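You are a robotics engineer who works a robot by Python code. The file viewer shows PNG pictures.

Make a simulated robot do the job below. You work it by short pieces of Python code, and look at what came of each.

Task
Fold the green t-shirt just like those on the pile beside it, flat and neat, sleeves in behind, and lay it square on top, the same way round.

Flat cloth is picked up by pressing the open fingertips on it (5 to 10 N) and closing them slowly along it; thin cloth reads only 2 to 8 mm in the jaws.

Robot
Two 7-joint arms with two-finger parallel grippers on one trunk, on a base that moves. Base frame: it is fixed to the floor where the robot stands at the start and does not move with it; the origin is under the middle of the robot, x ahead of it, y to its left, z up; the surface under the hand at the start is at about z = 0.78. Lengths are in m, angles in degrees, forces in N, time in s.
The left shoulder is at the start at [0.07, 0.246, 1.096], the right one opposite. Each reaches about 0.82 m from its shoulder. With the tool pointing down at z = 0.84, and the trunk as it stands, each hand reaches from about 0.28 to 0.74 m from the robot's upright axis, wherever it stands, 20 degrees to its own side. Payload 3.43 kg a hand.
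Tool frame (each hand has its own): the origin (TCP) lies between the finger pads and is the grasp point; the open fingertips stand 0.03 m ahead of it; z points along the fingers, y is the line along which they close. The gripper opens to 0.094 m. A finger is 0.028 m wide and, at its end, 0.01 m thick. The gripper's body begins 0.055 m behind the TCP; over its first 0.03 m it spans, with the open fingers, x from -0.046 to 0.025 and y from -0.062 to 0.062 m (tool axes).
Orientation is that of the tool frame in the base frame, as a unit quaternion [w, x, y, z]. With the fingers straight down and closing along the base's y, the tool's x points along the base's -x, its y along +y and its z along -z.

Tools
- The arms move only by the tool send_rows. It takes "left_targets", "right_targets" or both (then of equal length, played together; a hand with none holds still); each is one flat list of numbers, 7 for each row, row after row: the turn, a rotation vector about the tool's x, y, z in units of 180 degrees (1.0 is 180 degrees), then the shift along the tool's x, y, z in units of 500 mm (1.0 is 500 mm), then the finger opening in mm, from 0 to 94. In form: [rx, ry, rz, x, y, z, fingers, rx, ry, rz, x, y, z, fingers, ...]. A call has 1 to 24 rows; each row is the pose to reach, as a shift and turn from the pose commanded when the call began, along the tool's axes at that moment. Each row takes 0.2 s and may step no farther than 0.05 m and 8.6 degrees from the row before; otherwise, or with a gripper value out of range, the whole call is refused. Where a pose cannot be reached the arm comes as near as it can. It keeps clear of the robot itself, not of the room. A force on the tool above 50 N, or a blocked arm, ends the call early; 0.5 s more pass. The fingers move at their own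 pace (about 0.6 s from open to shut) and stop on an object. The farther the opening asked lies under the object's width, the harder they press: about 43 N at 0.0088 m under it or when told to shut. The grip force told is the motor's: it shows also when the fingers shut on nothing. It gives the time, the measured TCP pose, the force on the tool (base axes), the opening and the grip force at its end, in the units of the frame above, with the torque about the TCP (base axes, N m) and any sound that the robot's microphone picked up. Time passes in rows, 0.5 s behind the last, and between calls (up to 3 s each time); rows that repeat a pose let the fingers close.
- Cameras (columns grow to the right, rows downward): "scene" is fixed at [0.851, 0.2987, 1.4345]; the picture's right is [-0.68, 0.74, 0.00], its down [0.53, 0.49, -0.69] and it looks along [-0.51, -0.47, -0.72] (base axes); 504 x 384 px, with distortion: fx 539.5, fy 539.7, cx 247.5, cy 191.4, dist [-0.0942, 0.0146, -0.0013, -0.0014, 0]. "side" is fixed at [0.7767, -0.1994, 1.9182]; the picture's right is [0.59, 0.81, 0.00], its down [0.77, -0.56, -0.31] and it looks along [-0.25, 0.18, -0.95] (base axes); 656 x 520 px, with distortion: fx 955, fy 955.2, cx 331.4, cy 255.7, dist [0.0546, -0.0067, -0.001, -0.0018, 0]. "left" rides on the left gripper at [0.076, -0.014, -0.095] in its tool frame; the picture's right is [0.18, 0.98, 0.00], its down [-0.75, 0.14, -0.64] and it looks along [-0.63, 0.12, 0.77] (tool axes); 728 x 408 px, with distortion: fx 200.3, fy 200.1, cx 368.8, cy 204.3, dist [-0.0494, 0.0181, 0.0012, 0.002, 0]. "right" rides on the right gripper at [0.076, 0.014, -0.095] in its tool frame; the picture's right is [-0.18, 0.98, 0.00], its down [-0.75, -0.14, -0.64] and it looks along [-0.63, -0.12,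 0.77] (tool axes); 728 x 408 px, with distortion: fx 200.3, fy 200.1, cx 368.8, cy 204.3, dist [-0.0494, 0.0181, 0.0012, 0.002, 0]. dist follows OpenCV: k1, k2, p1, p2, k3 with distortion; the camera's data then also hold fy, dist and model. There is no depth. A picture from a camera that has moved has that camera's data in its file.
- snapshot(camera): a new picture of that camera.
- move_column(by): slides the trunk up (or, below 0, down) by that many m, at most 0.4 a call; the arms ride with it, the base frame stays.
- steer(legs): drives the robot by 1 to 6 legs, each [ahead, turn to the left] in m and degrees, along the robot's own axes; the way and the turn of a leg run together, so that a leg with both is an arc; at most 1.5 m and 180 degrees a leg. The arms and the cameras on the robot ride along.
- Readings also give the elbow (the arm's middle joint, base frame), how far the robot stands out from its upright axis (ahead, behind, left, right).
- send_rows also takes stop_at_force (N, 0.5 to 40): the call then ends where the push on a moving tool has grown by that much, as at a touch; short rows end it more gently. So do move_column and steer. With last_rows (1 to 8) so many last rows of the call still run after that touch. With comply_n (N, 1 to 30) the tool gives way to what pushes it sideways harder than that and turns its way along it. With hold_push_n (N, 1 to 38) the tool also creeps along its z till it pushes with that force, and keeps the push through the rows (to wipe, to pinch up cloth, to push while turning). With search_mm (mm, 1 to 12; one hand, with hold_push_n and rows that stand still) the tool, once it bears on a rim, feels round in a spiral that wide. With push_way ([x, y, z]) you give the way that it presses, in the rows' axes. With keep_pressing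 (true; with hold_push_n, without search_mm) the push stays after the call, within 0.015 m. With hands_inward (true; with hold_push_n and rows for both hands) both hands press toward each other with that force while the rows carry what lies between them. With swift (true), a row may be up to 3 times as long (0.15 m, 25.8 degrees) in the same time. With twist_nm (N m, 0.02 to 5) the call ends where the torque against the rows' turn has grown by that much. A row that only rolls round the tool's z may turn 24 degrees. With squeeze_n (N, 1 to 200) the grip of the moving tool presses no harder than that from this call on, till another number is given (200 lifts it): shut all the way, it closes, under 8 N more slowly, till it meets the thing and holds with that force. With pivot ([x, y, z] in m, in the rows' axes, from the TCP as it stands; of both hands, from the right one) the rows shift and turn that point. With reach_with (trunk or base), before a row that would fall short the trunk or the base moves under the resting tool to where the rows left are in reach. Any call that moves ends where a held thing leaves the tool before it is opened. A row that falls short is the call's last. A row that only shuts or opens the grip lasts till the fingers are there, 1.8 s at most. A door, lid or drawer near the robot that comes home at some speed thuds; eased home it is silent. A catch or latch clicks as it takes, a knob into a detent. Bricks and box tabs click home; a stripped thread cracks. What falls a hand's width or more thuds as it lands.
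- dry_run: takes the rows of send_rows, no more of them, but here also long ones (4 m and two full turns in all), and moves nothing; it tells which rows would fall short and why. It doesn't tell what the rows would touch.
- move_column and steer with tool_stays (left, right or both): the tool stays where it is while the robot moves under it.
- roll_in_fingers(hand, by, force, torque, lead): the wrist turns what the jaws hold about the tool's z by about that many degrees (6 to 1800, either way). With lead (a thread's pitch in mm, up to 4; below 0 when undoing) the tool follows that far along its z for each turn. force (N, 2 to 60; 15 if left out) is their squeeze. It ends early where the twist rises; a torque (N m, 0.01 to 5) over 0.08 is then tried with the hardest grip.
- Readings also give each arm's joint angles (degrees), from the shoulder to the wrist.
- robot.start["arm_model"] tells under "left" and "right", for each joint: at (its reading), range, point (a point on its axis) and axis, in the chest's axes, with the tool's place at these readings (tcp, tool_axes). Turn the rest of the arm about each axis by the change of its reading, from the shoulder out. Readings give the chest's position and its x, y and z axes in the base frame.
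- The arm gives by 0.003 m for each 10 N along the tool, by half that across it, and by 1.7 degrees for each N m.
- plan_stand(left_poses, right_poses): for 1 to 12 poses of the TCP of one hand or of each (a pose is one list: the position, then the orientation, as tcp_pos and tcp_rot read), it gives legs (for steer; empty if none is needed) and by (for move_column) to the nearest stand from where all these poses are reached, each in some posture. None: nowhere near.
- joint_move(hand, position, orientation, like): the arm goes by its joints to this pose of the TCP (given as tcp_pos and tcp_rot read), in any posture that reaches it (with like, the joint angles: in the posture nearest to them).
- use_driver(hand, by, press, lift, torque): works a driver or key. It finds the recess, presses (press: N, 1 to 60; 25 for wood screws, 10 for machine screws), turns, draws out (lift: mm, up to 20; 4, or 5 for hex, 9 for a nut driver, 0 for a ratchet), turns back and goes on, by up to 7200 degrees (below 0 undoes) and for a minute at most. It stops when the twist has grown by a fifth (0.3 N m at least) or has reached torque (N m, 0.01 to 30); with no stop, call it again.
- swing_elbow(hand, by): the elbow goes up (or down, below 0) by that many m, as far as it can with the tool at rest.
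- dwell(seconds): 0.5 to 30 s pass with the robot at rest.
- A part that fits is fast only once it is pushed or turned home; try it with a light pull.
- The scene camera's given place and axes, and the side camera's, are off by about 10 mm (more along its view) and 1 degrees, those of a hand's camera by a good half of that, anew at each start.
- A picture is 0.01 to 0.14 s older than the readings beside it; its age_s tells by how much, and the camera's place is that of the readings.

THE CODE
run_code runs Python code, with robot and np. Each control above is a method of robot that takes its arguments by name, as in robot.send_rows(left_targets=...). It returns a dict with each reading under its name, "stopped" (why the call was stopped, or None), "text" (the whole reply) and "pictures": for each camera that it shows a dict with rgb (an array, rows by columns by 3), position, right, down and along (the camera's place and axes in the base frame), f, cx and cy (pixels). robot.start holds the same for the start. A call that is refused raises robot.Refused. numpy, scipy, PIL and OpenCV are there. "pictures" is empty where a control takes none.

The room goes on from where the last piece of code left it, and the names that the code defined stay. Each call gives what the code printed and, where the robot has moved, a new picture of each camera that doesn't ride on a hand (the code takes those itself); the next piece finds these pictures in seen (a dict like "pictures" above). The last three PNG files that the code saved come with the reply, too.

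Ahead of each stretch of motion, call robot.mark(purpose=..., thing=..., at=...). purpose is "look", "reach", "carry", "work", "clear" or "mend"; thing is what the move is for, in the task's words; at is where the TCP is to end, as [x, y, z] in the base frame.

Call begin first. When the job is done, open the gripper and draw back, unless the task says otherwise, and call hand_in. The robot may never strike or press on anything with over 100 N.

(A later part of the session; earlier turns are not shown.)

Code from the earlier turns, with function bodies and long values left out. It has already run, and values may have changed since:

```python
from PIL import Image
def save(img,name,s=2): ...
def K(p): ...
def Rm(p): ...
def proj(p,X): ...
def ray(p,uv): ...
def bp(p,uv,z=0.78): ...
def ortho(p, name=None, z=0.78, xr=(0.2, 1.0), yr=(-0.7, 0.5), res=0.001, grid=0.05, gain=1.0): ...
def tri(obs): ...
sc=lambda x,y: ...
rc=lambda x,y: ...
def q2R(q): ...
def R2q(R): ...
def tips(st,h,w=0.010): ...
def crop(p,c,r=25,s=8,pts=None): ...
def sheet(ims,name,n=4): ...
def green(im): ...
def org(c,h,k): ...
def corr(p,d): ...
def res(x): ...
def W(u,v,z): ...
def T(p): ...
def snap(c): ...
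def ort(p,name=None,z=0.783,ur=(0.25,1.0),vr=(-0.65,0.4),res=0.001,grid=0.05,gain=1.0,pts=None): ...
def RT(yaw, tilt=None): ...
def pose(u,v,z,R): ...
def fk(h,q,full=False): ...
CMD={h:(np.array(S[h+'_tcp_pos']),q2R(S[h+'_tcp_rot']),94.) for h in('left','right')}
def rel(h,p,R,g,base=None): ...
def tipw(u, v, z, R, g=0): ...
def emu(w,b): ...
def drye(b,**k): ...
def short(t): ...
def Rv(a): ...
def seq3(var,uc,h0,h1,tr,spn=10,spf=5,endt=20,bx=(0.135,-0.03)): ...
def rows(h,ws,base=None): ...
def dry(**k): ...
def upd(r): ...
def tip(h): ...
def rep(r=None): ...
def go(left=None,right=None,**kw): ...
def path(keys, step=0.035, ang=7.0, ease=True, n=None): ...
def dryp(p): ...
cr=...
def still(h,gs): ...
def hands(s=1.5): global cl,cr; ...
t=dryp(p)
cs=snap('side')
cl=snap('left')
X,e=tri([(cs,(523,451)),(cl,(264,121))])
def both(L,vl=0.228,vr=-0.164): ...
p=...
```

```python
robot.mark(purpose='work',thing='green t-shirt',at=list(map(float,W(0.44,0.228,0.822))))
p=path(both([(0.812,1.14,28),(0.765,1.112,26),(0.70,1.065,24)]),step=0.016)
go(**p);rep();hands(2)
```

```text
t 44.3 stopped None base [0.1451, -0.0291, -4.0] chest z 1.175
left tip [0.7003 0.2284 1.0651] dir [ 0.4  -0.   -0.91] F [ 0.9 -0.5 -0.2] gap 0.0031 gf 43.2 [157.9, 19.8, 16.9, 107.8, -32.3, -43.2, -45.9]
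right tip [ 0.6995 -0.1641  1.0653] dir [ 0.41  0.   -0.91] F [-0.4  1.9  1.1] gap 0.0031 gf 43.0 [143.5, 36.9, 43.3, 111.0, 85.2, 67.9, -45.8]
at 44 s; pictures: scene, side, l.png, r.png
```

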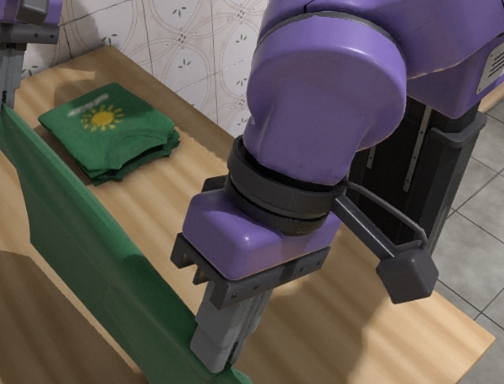

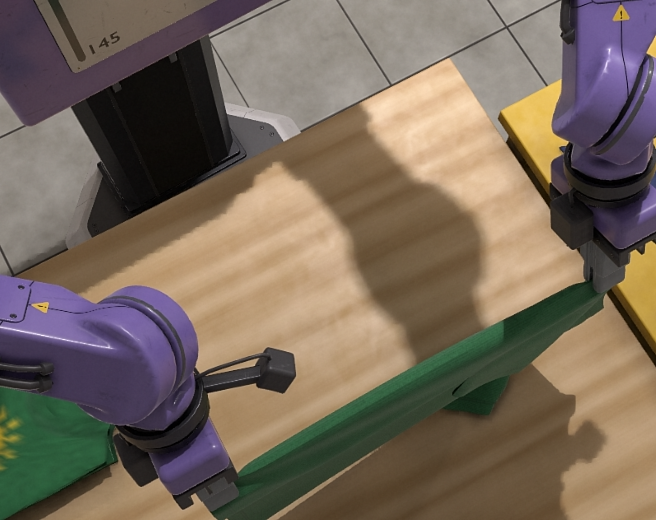

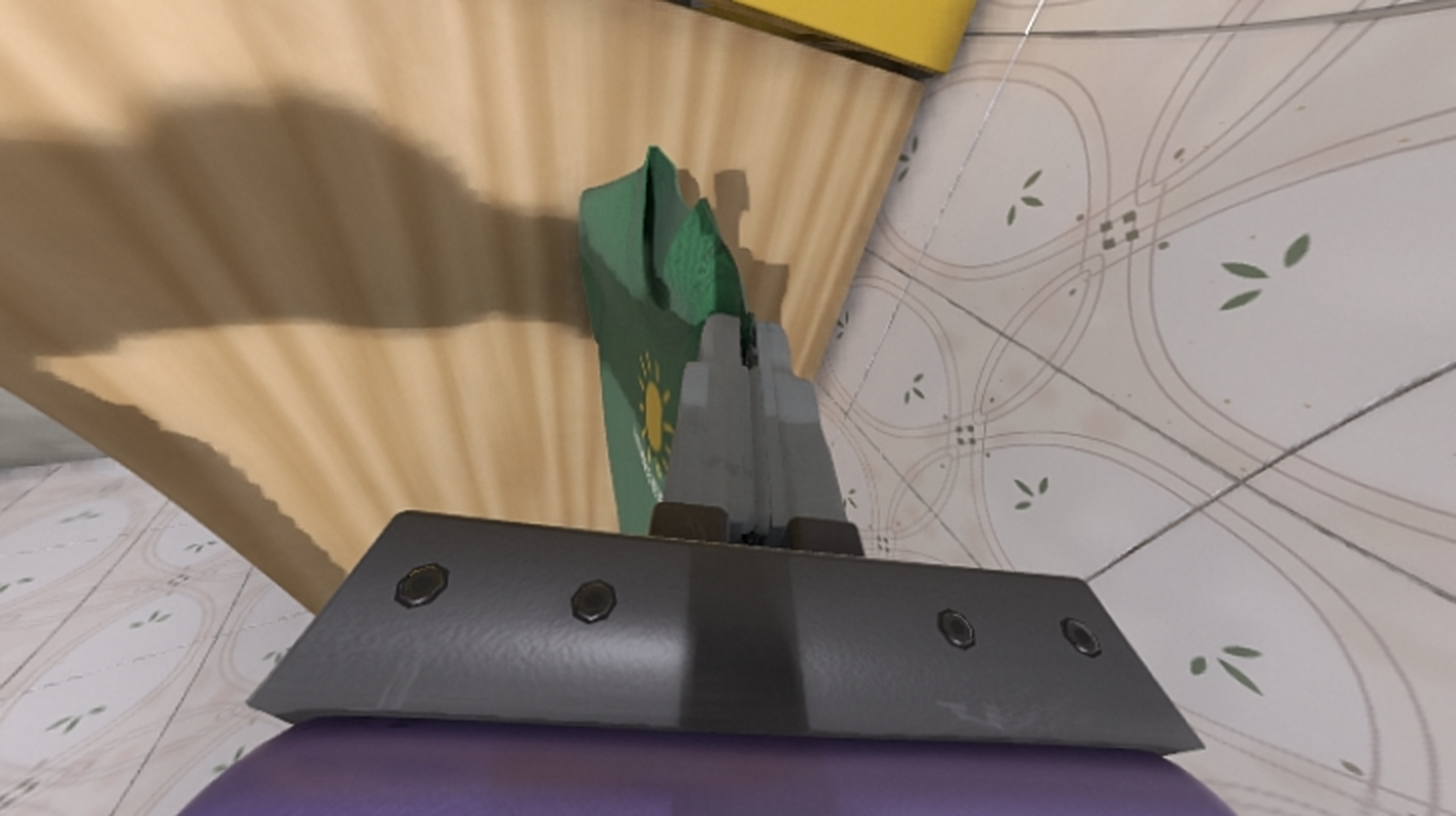

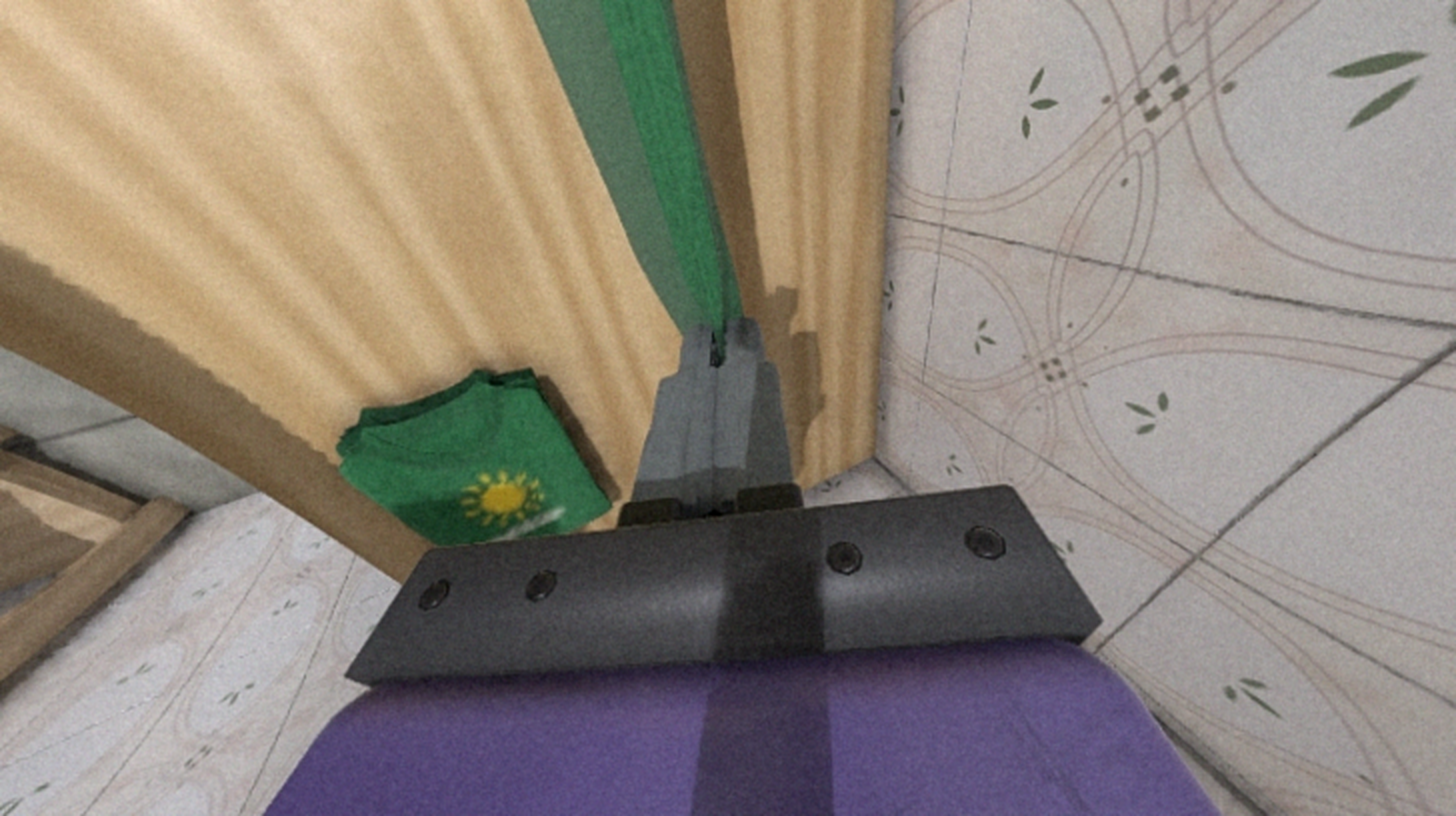

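```python
cs=snap('side');print(T(bp(cs,[(488,415)],0.783)))
p=path(both([(0.67,1.018,22)]),step=0.016);go(**p)
r=robot.steer(legs=[[-0.045,0.0]]);upd(r);rep()
p=path(both([(0.53,0.915,15),(0.47,0.855,12)]),step=0.018)
t=dryp(p);print(t)
if t.startswith('every'): go(**p);rep();hands(2)
```

```text
[[0.74282408 0.13010686 0.783     ]]
t 49.0 stopped None base [0.0997, -0.0265, -4.1] chest z 1.175
left tip [0.6261 0.2265 1.0182] dir [ 0.38  0.   -0.93] F [ 0.3 -1.2  0.2] gap 0.0031 gf 42.6 [157.5, 17.5, 13.6, 115.3, -37.1, -34.7, -44.0]
right tip [ 0.6267 -0.1653  1.0178] dir [ 0.37 -0.   -0.93] F [-0.2  1.3  0.3] gap 0.0031 gf 43.3 [141.4, 38.0, 41.1, 117.5, 81.3, 64.8, -38.6]
every row is in reach
t 52.8 stopped None base [0.0997, -0.0265, -4.1] chest z 1.1751
left tip [0.4701 0.2286 0.8548] dir [ 0.21  0.   -0.98] F [ 0.7 -0.7  0.1] gap 0.0031 gf 43.0 [145.9, -8.6, 1.8, 137.8, -49.4, 7.8, -39.7]
right tip [ 0.47   -0.1641  0.8553] dir [ 0.21 -0.   -0.98] F [0.1 1.  0.6] gap 0.0031 gf 43.2 [126.7, 36.5, 32.5, 138.5, 55.4, 56.7, -3.4]
at 53 s; pictures: scene, side, l.png, r.png
```

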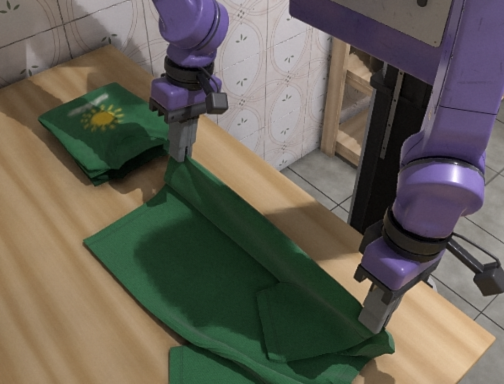

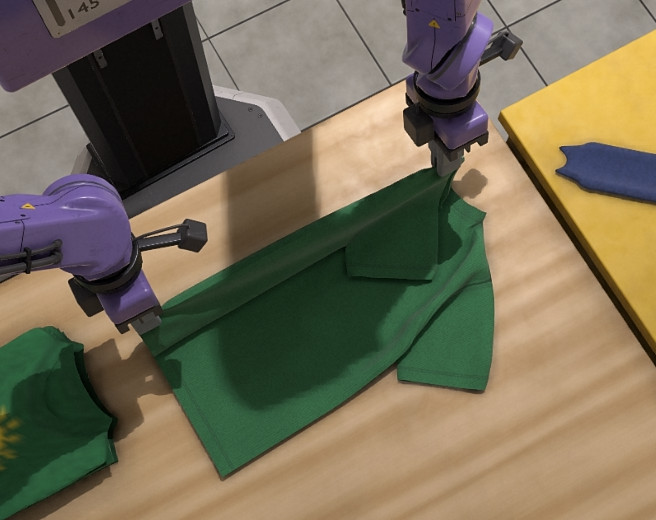

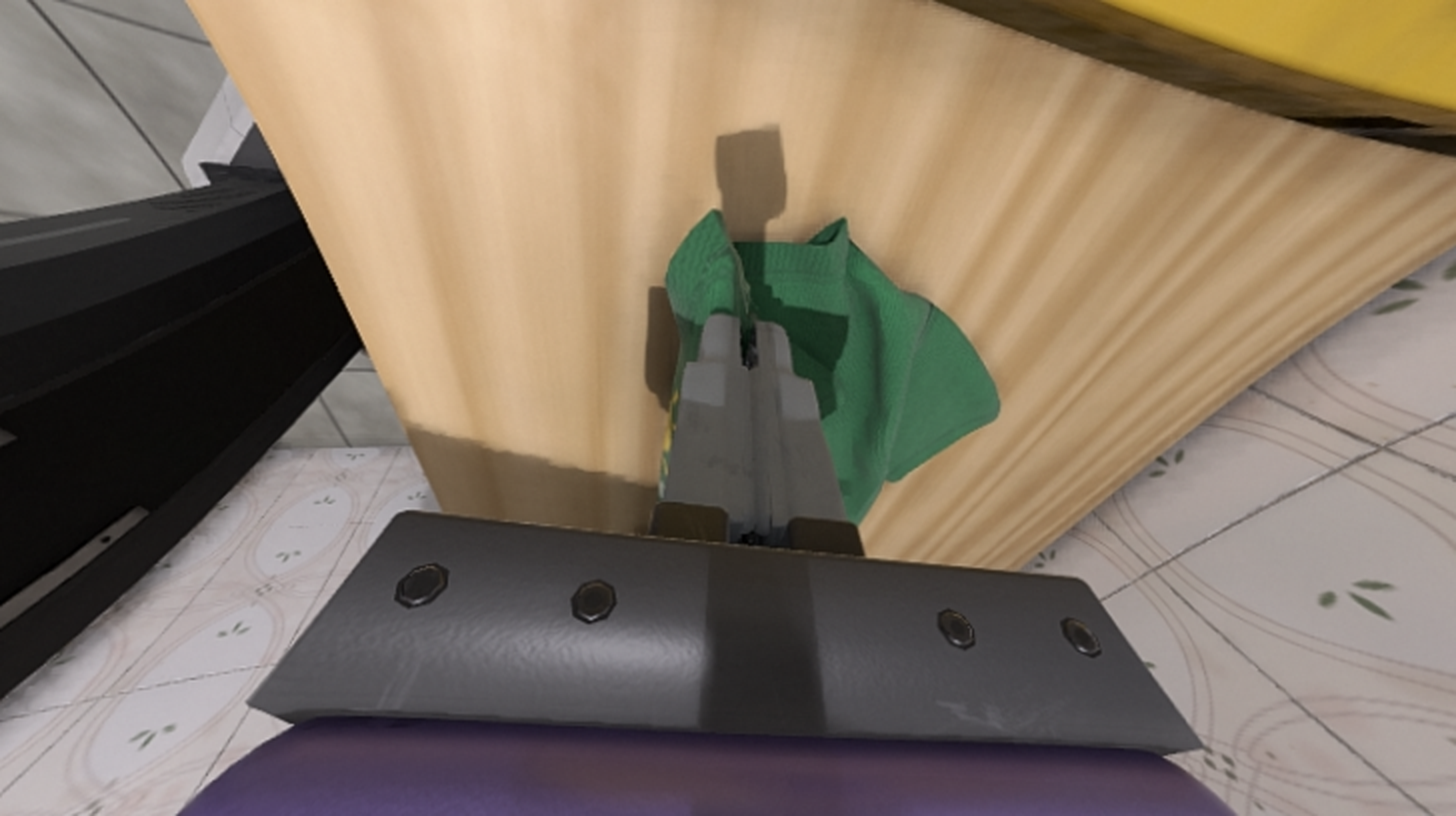

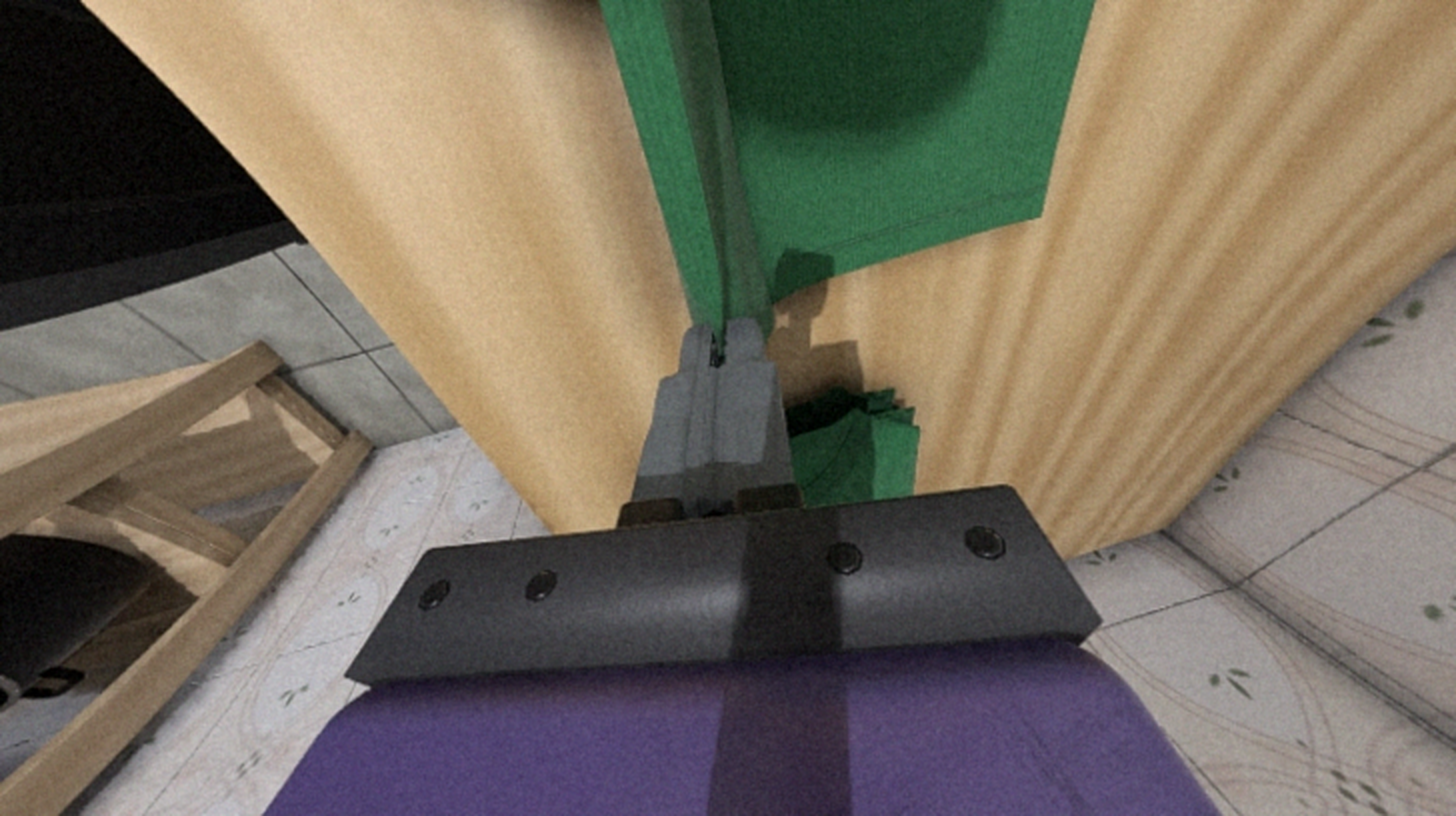

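```python
cs=snap('side');ort(cs,'o1.png',ur=(0.3,0.85),vr=(-0.3,0.35),res=0.0006,gain=1.3)
for ue,te in [(0.40,10),(0.39,8),(0.38,5),(0.375,0),(0.365,0)]:
    p=path(both([(ue+0.025,0.805,te),(ue,0.792,te)]),step=0.015)
    print(ue,te,len(p['left']),short(dryp(p)))
```

```text
0.4 10 9 every row is in reach
0.39 8 9 every row is in reach
0.38 5 10 every row is in reach
0.375 0 10 every row is in reach
0.365 0 11 every row is in reach
at 53 s; pictures: scene, side, o1.png
```

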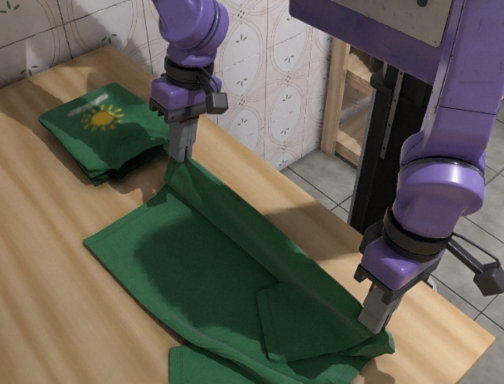

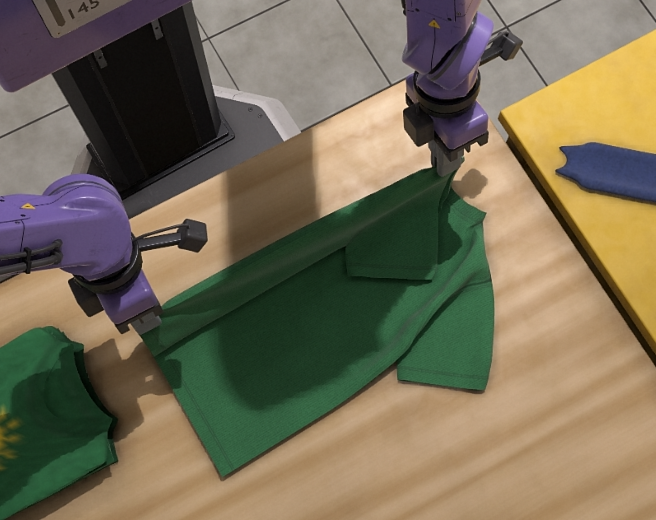

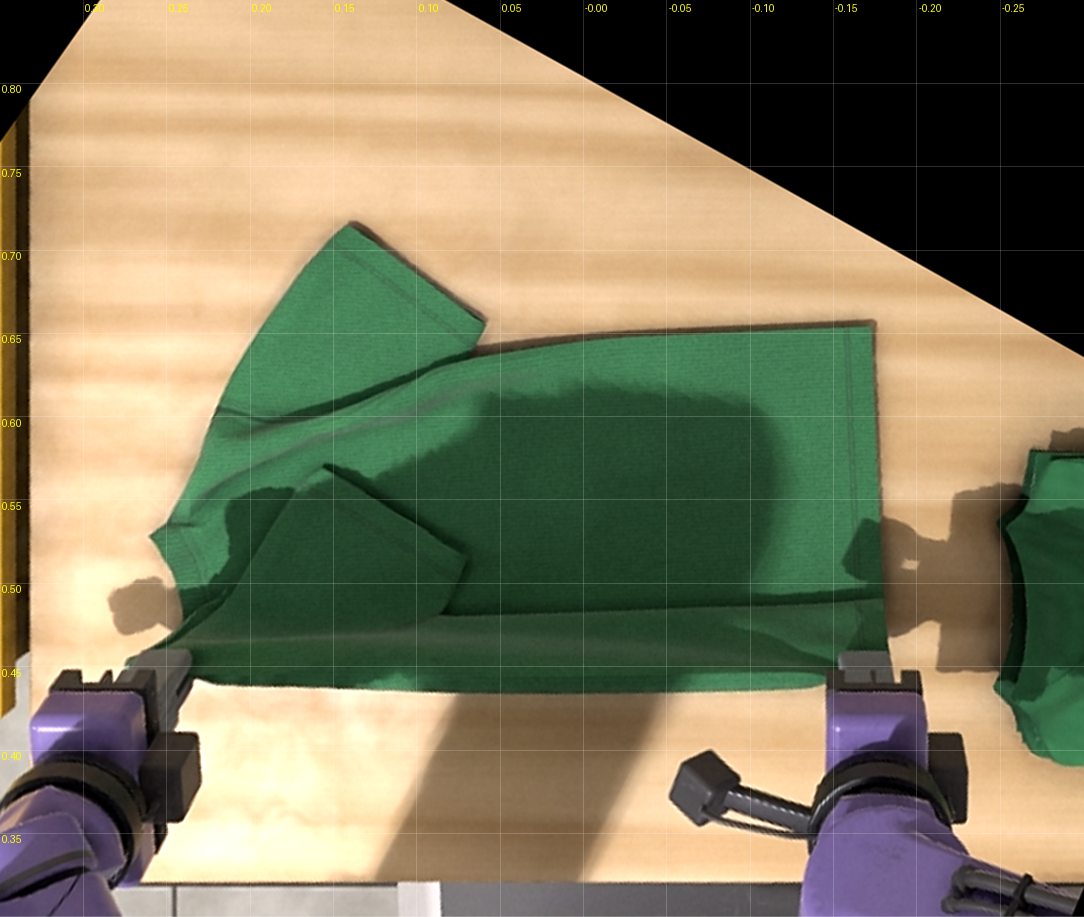

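```python
p=path(both([(0.425,0.815,9),(0.40,0.799,7),(0.378,0.792,5)]),step=0.013)
robot.mark(purpose='work',thing='green t-shirt',at=list(map(float,p['left'][-1][0])))
go(**p);rep();hands(1.5)
cs=snap('side');ort(cs,'o1.png',ur=(0.3,0.85),vr=(-0.3,0.35),res=0.0006,gain=1.3)
```

```text
t 55.6 stopped None base [0.0997, -0.0265, -4.1] chest z 1.1742
left tip [0.3779 0.2272 0.7927] dir [ 0.08 -0.   -1.  ] F [ 0.6 -0.3  0.1] gap 0.0031 gf 42.5 [132.5, -15.5, 1.2, 143.3, -33.3, 21.9, -58.5]
right tip [ 0.3779 -0.1644  0.7921] dir [ 0.09  0.   -1.  ] F [0.3 1.  0.3] gap 0.0031 gf 42.9 [112.7, 33.1, 30.1, 143.2, 39.0, 58.1, 12.3]
at 56 s; pictures: scene, side, l.png, r.png, o1.png
```

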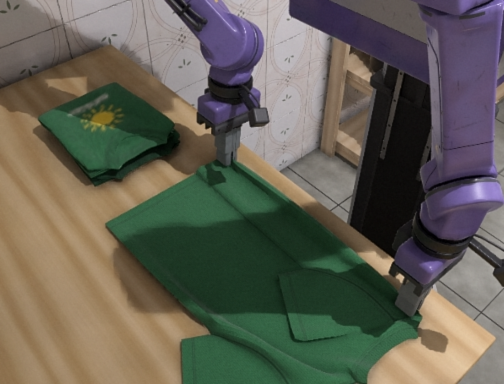

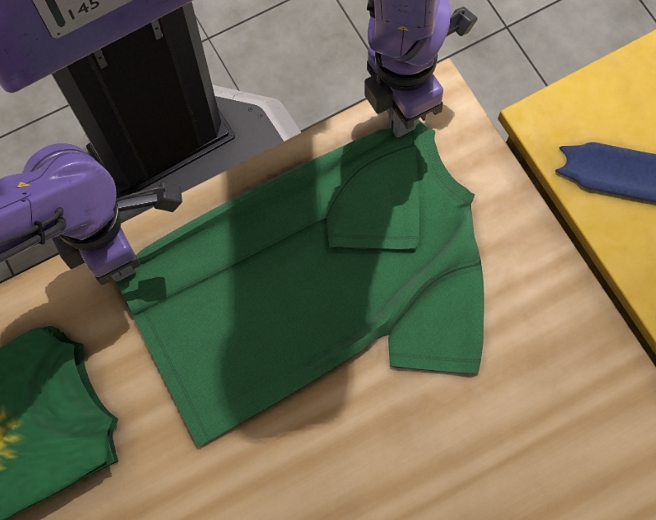

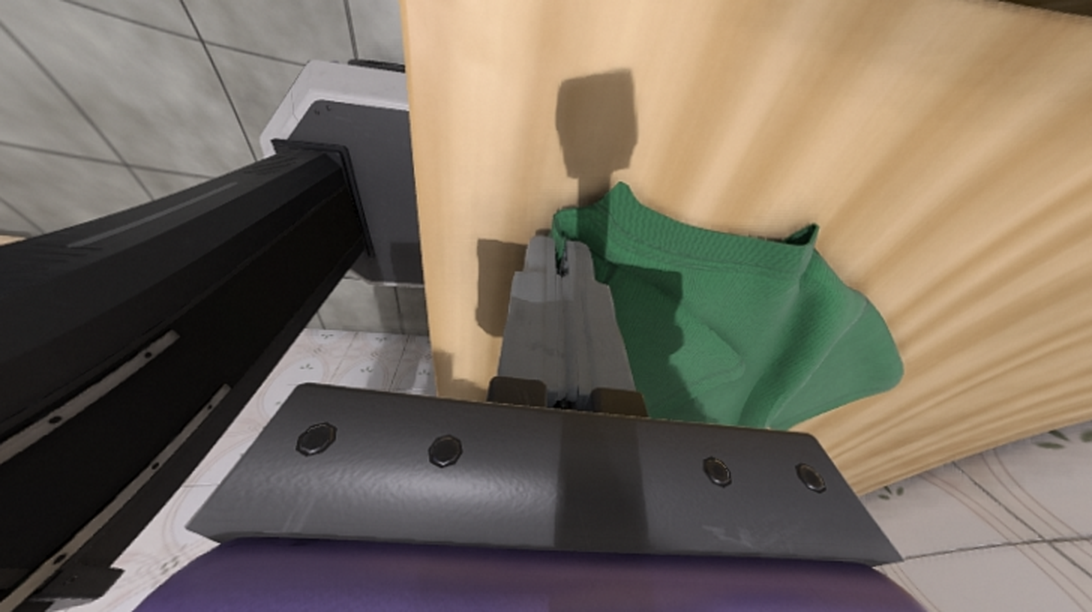

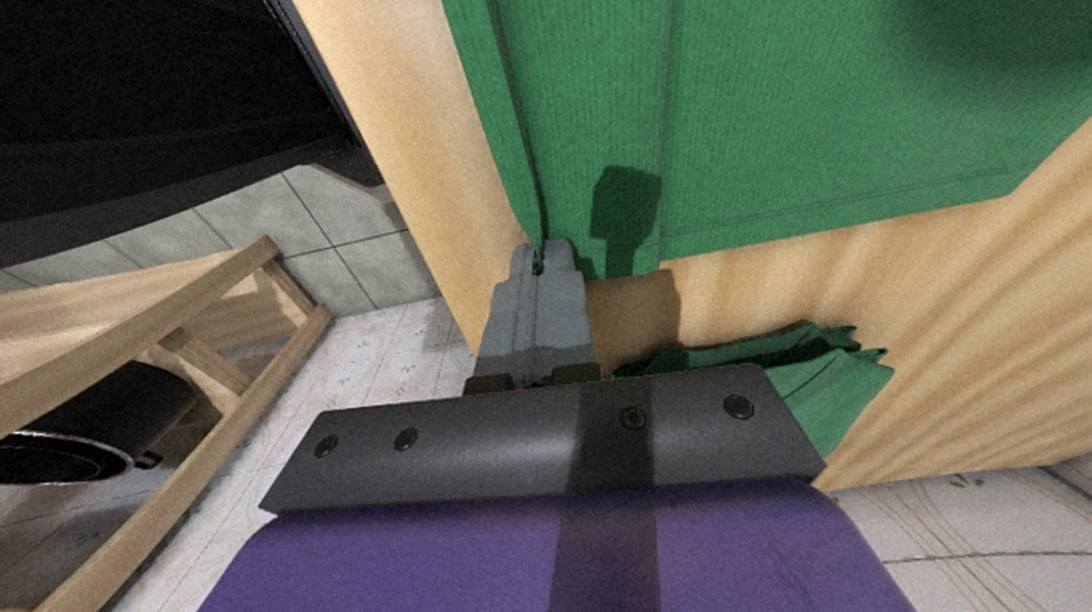

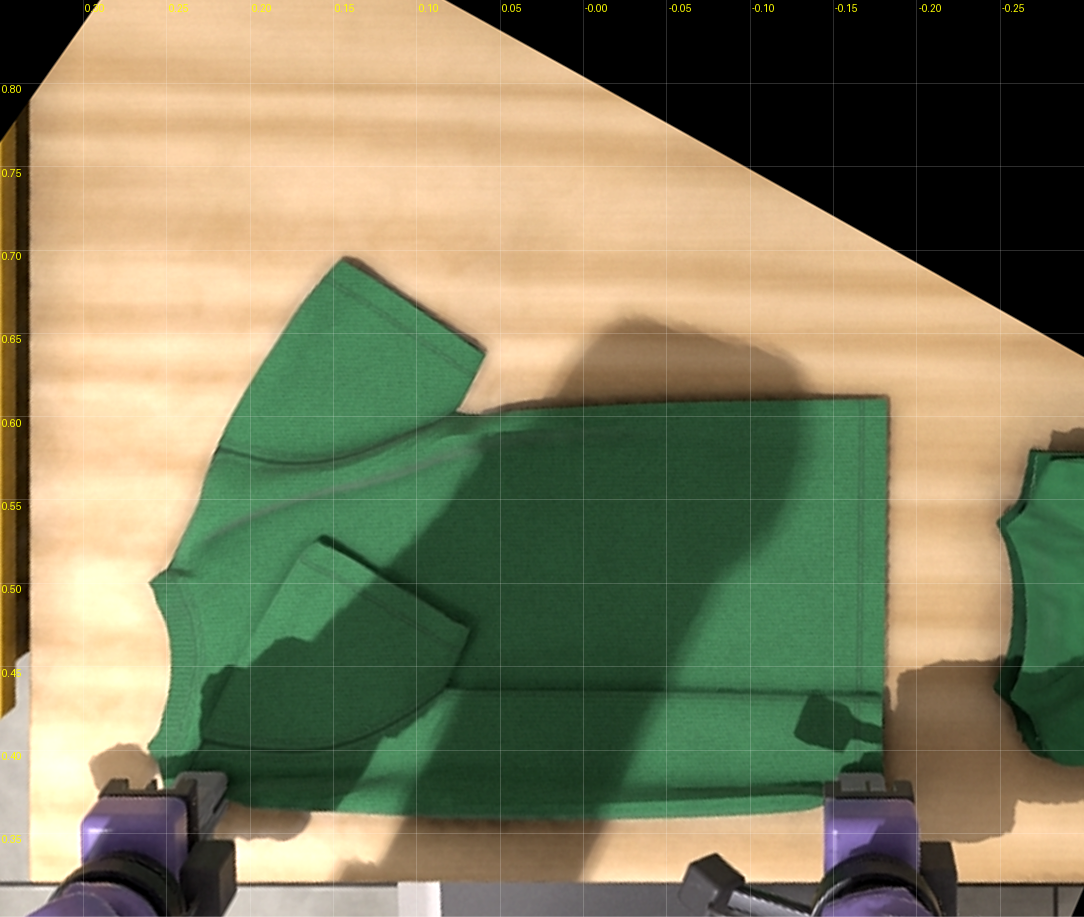

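```python
robot.mark(purpose='clear',thing='green t-shirt',at=list(map(float,W(0.42,0.22,0.88))))
op={h:still(h,[22]) for h in('left','right')}
p=path({'left':[((0.382,0.228,0.822),RT(90),26),((0.45,0.215,0.87),RT(90),30),((0.58,0.18,0.89),RT(90),34)],'right':[((0.382,-0.164,0.822),RT(90),26),((0.45,-0.164,0.87),RT(90),30),((0.54,-0.164,0.89),RT(90),34)]},step=0.025)
p={h:op[h]+[(a,b_,max(g,24)) for a,b_,g in p[h]] for h in p}
t=dryp(p);print(short(t))
if t.startswith('every'):
    go(**p);rep();hands(1.5)
    cs=snap('side');ort(cs,'o1.png',ur=(0.3,0.85),vr=(-0.3,0.35),res=0.0006,gain=1.3)
```

```text
every row is in reach
t 63.7 stopped None base [0.0997, -0.0265, -4.1] chest z 1.1742
left tip [0.5803 0.1802 0.8893] dir [-0.01  0.   -1.  ] F [0.2 0.2 0.1] gap 0.0341 gf 0.1 [135.8, 7.8, 17.0, 104.8, -18.1, -43.4, -49.9]
right tip [ 0.54   -0.1636  0.8897] dir [-0. -0. -1.] F [-0.1 -0.   0.3] gap 0.0333 gf 0.1 [125.4, 36.6, 39.6, 117.8, 88.3, 64.2, -41.0]
at 64 s; pictures: scene, side, l.png, r.png, o1.png
```

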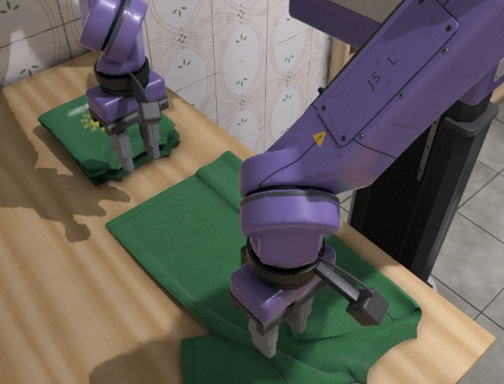

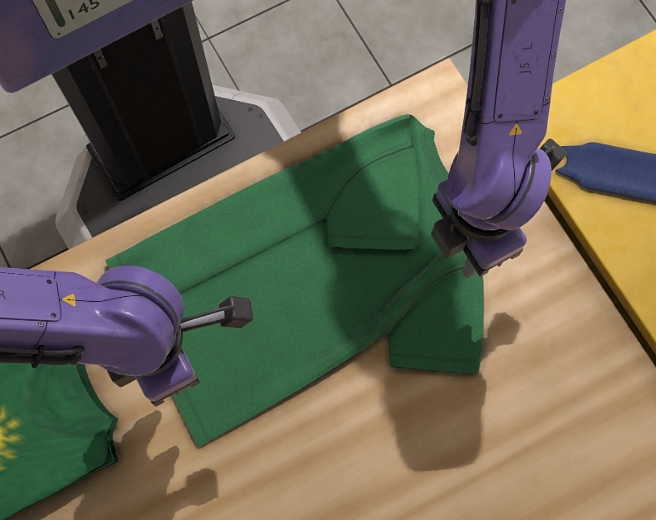

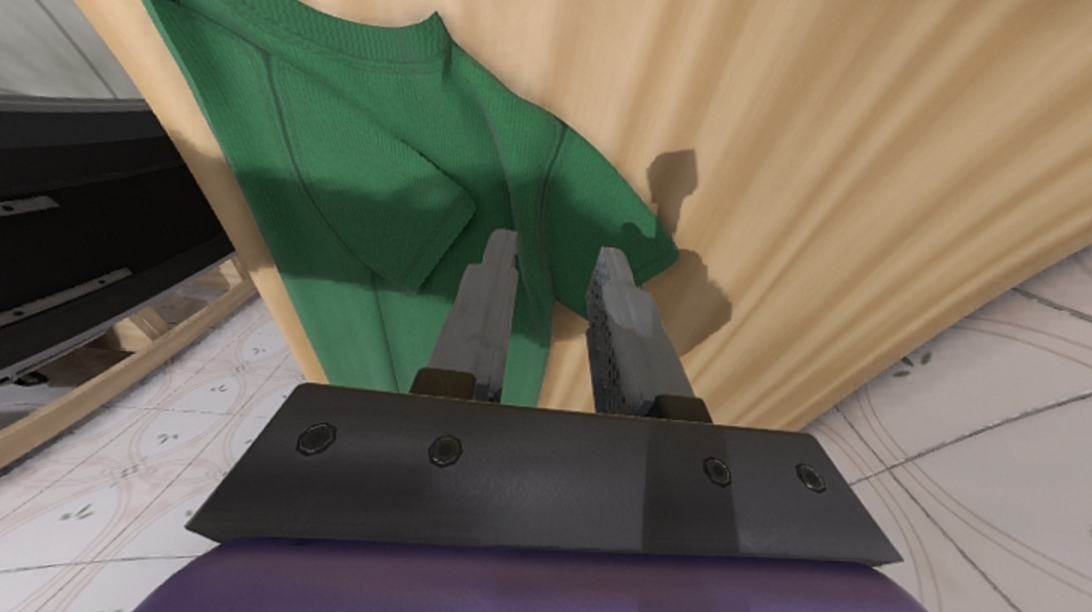

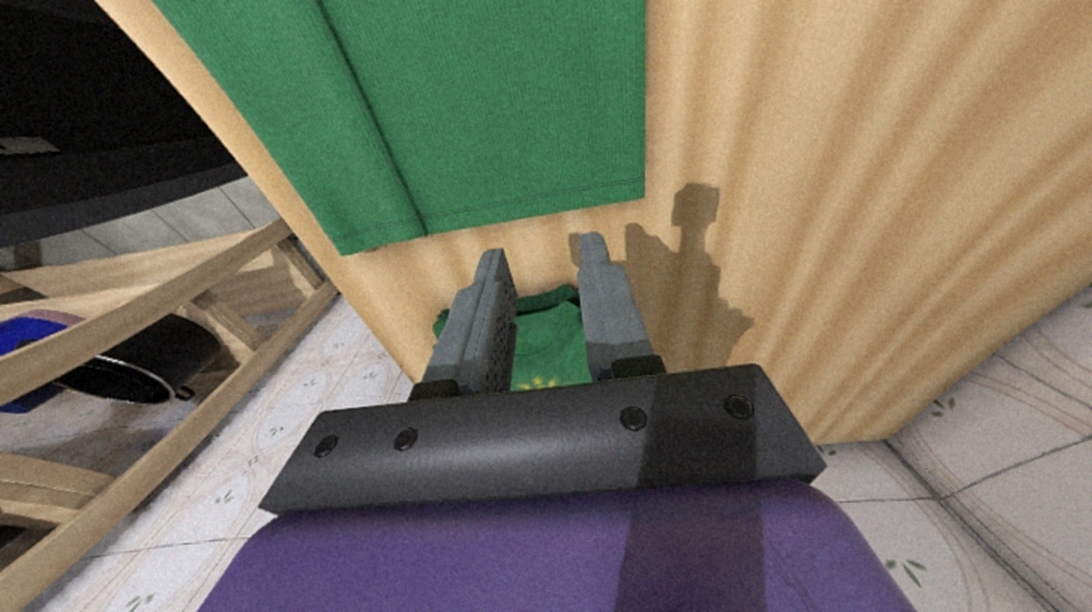

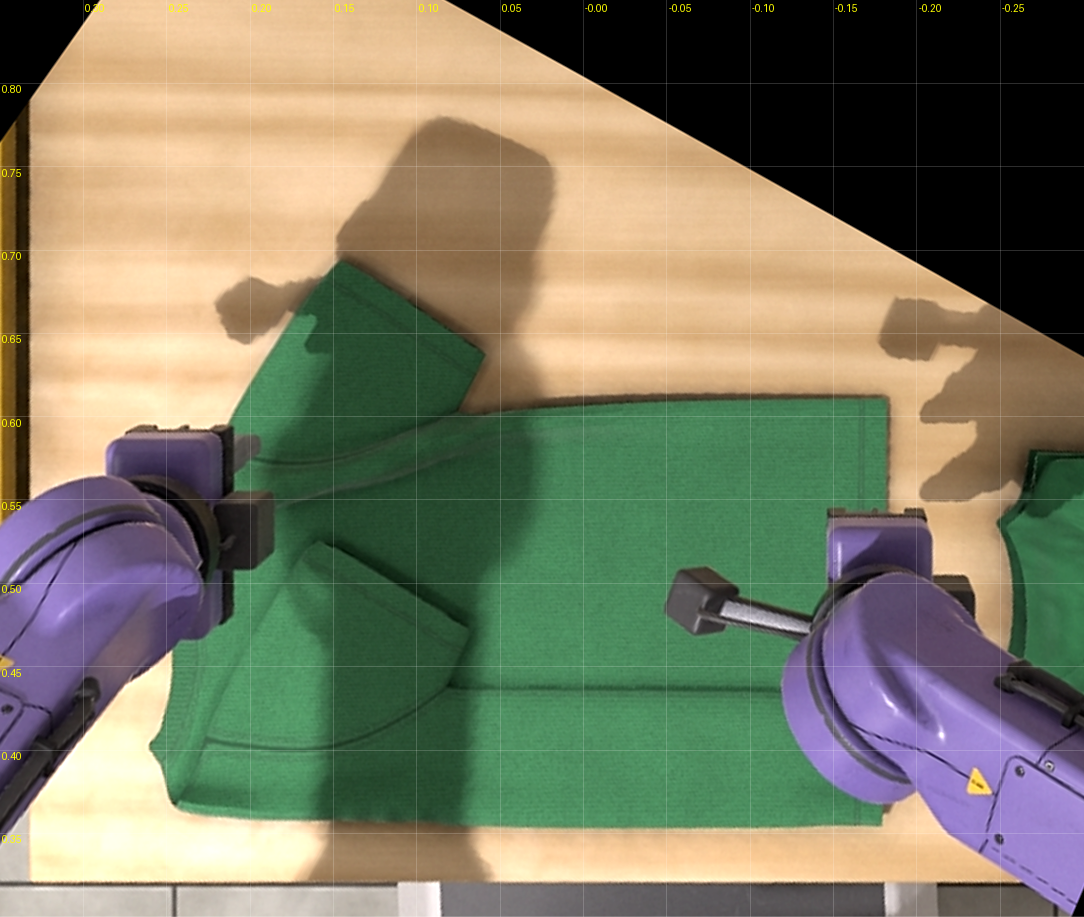

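```python
robot.mark(purpose='reach',thing='green t-shirt',at=list(map(float,W(0.667,0.137,0.813))))
r=robot.steer(legs=[[-0.052,0.0]],tool_stays='both');upd(r);rep()
p=path({'left':[((0.655,0.143,0.84),RT(90),30),((0.667,0.137,0.792),RT(90),30)],'right':[((0.585,-0.167,0.84),RT(90),30),((0.590,-0.167,0.792),RT(90),30)]},step=0.025)
t=dryp(p);print(short(t))
if t.startswith('every'):
    go(**p);rep();hands(1.5)
    ort(cl,'a.png',ur=(0.55,0.75),vr=(0.03,0.25),res=0.0004,gain=1.3);ort(cr,'b.png',ur=(0.48,0.68),vr=(-0.28,-0.06),res=0.0004,gain=1.6)
    sheet([Image.open('a.png'),Image.open('b.png')],'o1.png',2);hands(1.5)
```

```text
t 65.8 stopped None base [0.0483, -0.0205, -3.9] chest z 1.1742
left tip [0.5813 0.1801 0.8896] dir [-0.01 -0.   -1.  ] F [0.1 0.  0. ] gap 0.0341 gf 0.0 [128.9, 7.9, 18.6, 91.3, -14.9, -51.2, -51.7]
right tip [ 0.541  -0.1636  0.8895] dir [ 0. -0. -1.] F [-0.3  0.4  0.6] gap 0.0333 gf 0.0 [120.8, 33.0, 42.0, 105.8, 92.2, 66.5, -49.7]
every row is in reach
t 67.9 stopped None base [0.0483, -0.0205, -3.9] chest z 1.1742
left tip [0.6669 0.1369 0.7921] dir [ 0.  0. -1.] F [-0.2 -0.1  0.2] gap 0.0312 gf 0.0 [100.0, -2.3, 21.3, 51.9, -10.3, -60.6, -53.0]
right tip [ 0.5901 -0.1668  0.7919] dir [-0. -0. -1.] F [0.  0.5 0.7] gap 0.0302 gf 0.0 [103.5, 26.0, 42.8, 86.8, 92.4, 59.7, -54.2]
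at 68 s; pictures: scene, side, o1.png, l.png, r.png
```

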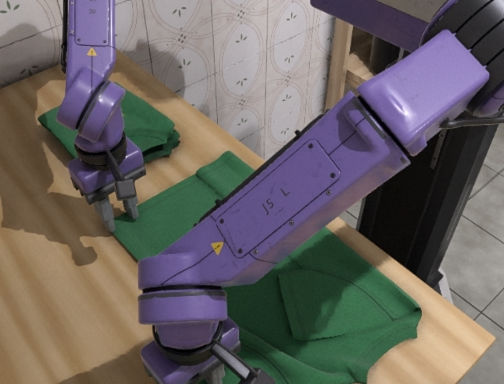

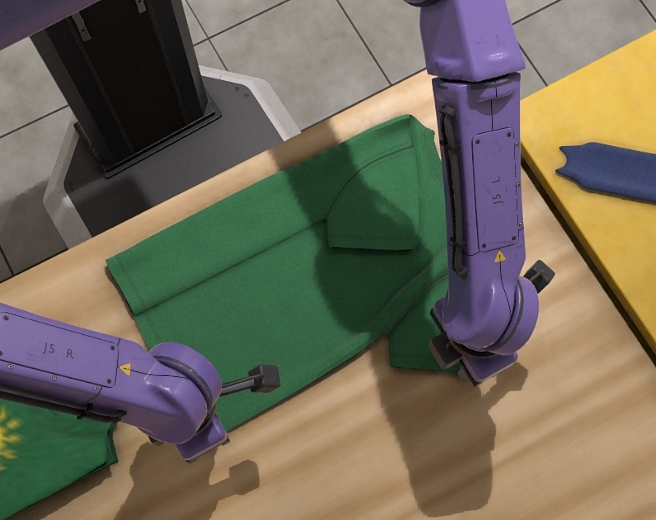

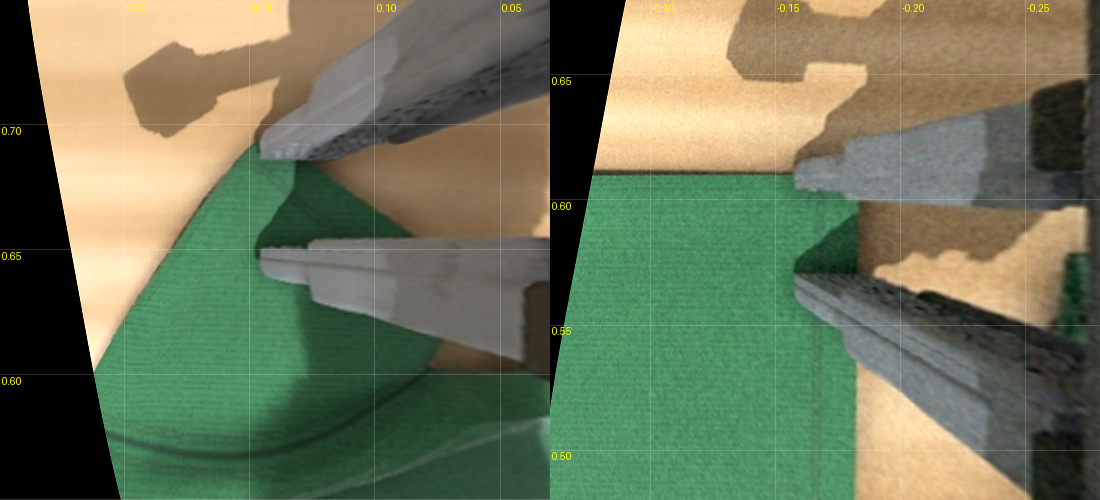

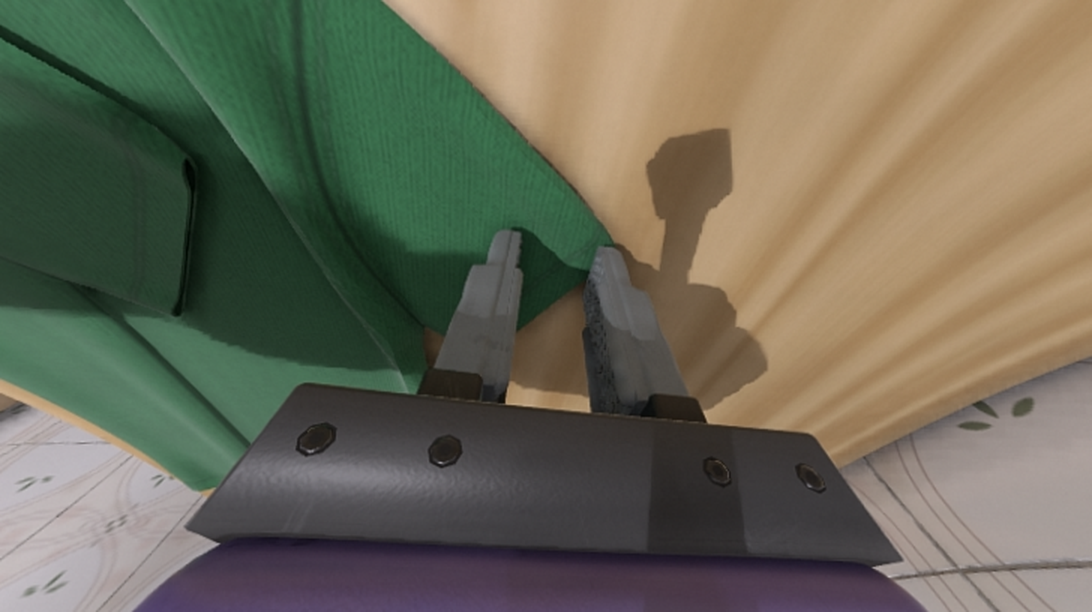

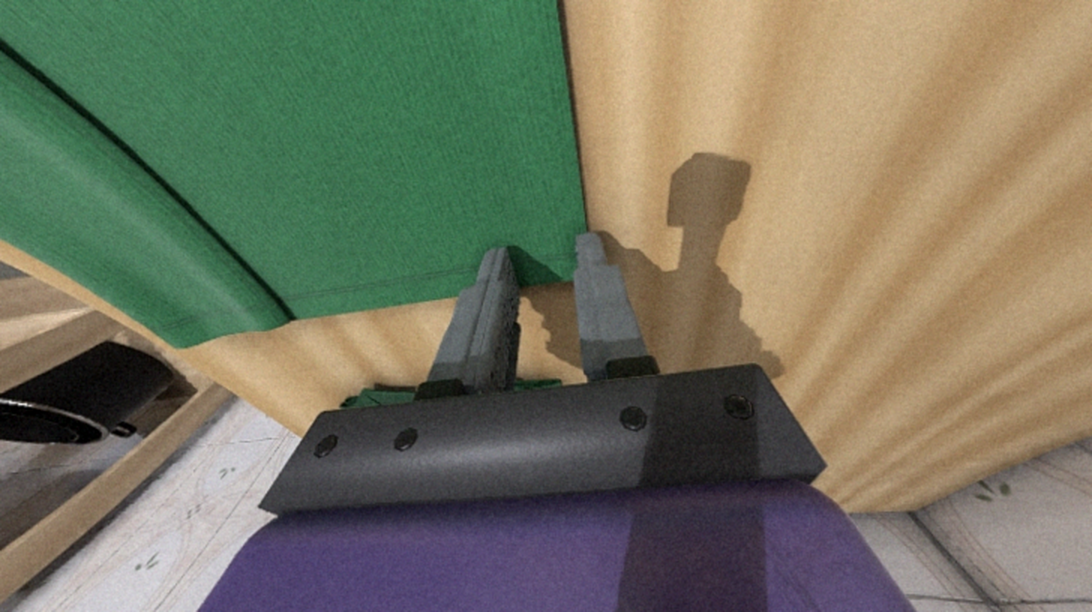

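```python
def at(h,gs,d=(0,0,0)): return [(CMD[h][0]+W(*d),CMD[h][1],g) for g in gs]
r=go(left=at('left',[31]*5,(-0.002,0,-0.005)),right=at('right',[30]*5,(0,0,-0.005)),hold_push_n=7);rep()
gs=[25,20,15,10,0]
r=go(left=still('left',[31]+gs),right=still('right',[30]+gs),hold_push_n=7);rep()
hands(2)
```

```text
t 69.2 stopped None base [0.0483, -0.0205, -3.9] chest z 1.1744
left tip [0.6655 0.137  0.7816] dir [ 0.01  0.   -1.  ] F [0.3 0.3 7.5] gap 0.0312 gf 0.1 [98.3, -2.6, 21.0, 50.6, -10.7, -59.8, -53.4]
right tip [ 0.5903 -0.1669  0.7821] dir [ 0. -0. -1.] F [ 0.8 -0.6  7.5] gap 0.0302 gf 0.1 [101.8, 25.4, 42.9, 85.4, 92.2, 58.9, -54.1]
t 80.6 stopped None base [0.0483, -0.0205, -3.9] chest z 1.1742
left tip [0.6651 0.1369 0.7817] dir [ 0.01  0.   -1.  ] F [ 0.1 -0.2  6.6] gap 0.0026 gf 12.3 [98.4, -2.6, 21.0, 50.8, -10.5, -59.7, -53.5]
right tip [ 0.589  -0.1665  0.7824] dir [ 0.  0. -1.] F [-1.4  0.1  8.1] gap 0.0039 gf 42.9 [101.9, 25.7, 42.9, 85.8, 92.0, 58.7, -53.8]
at 81 s; pictures: scene, side, l.png, r.png
```

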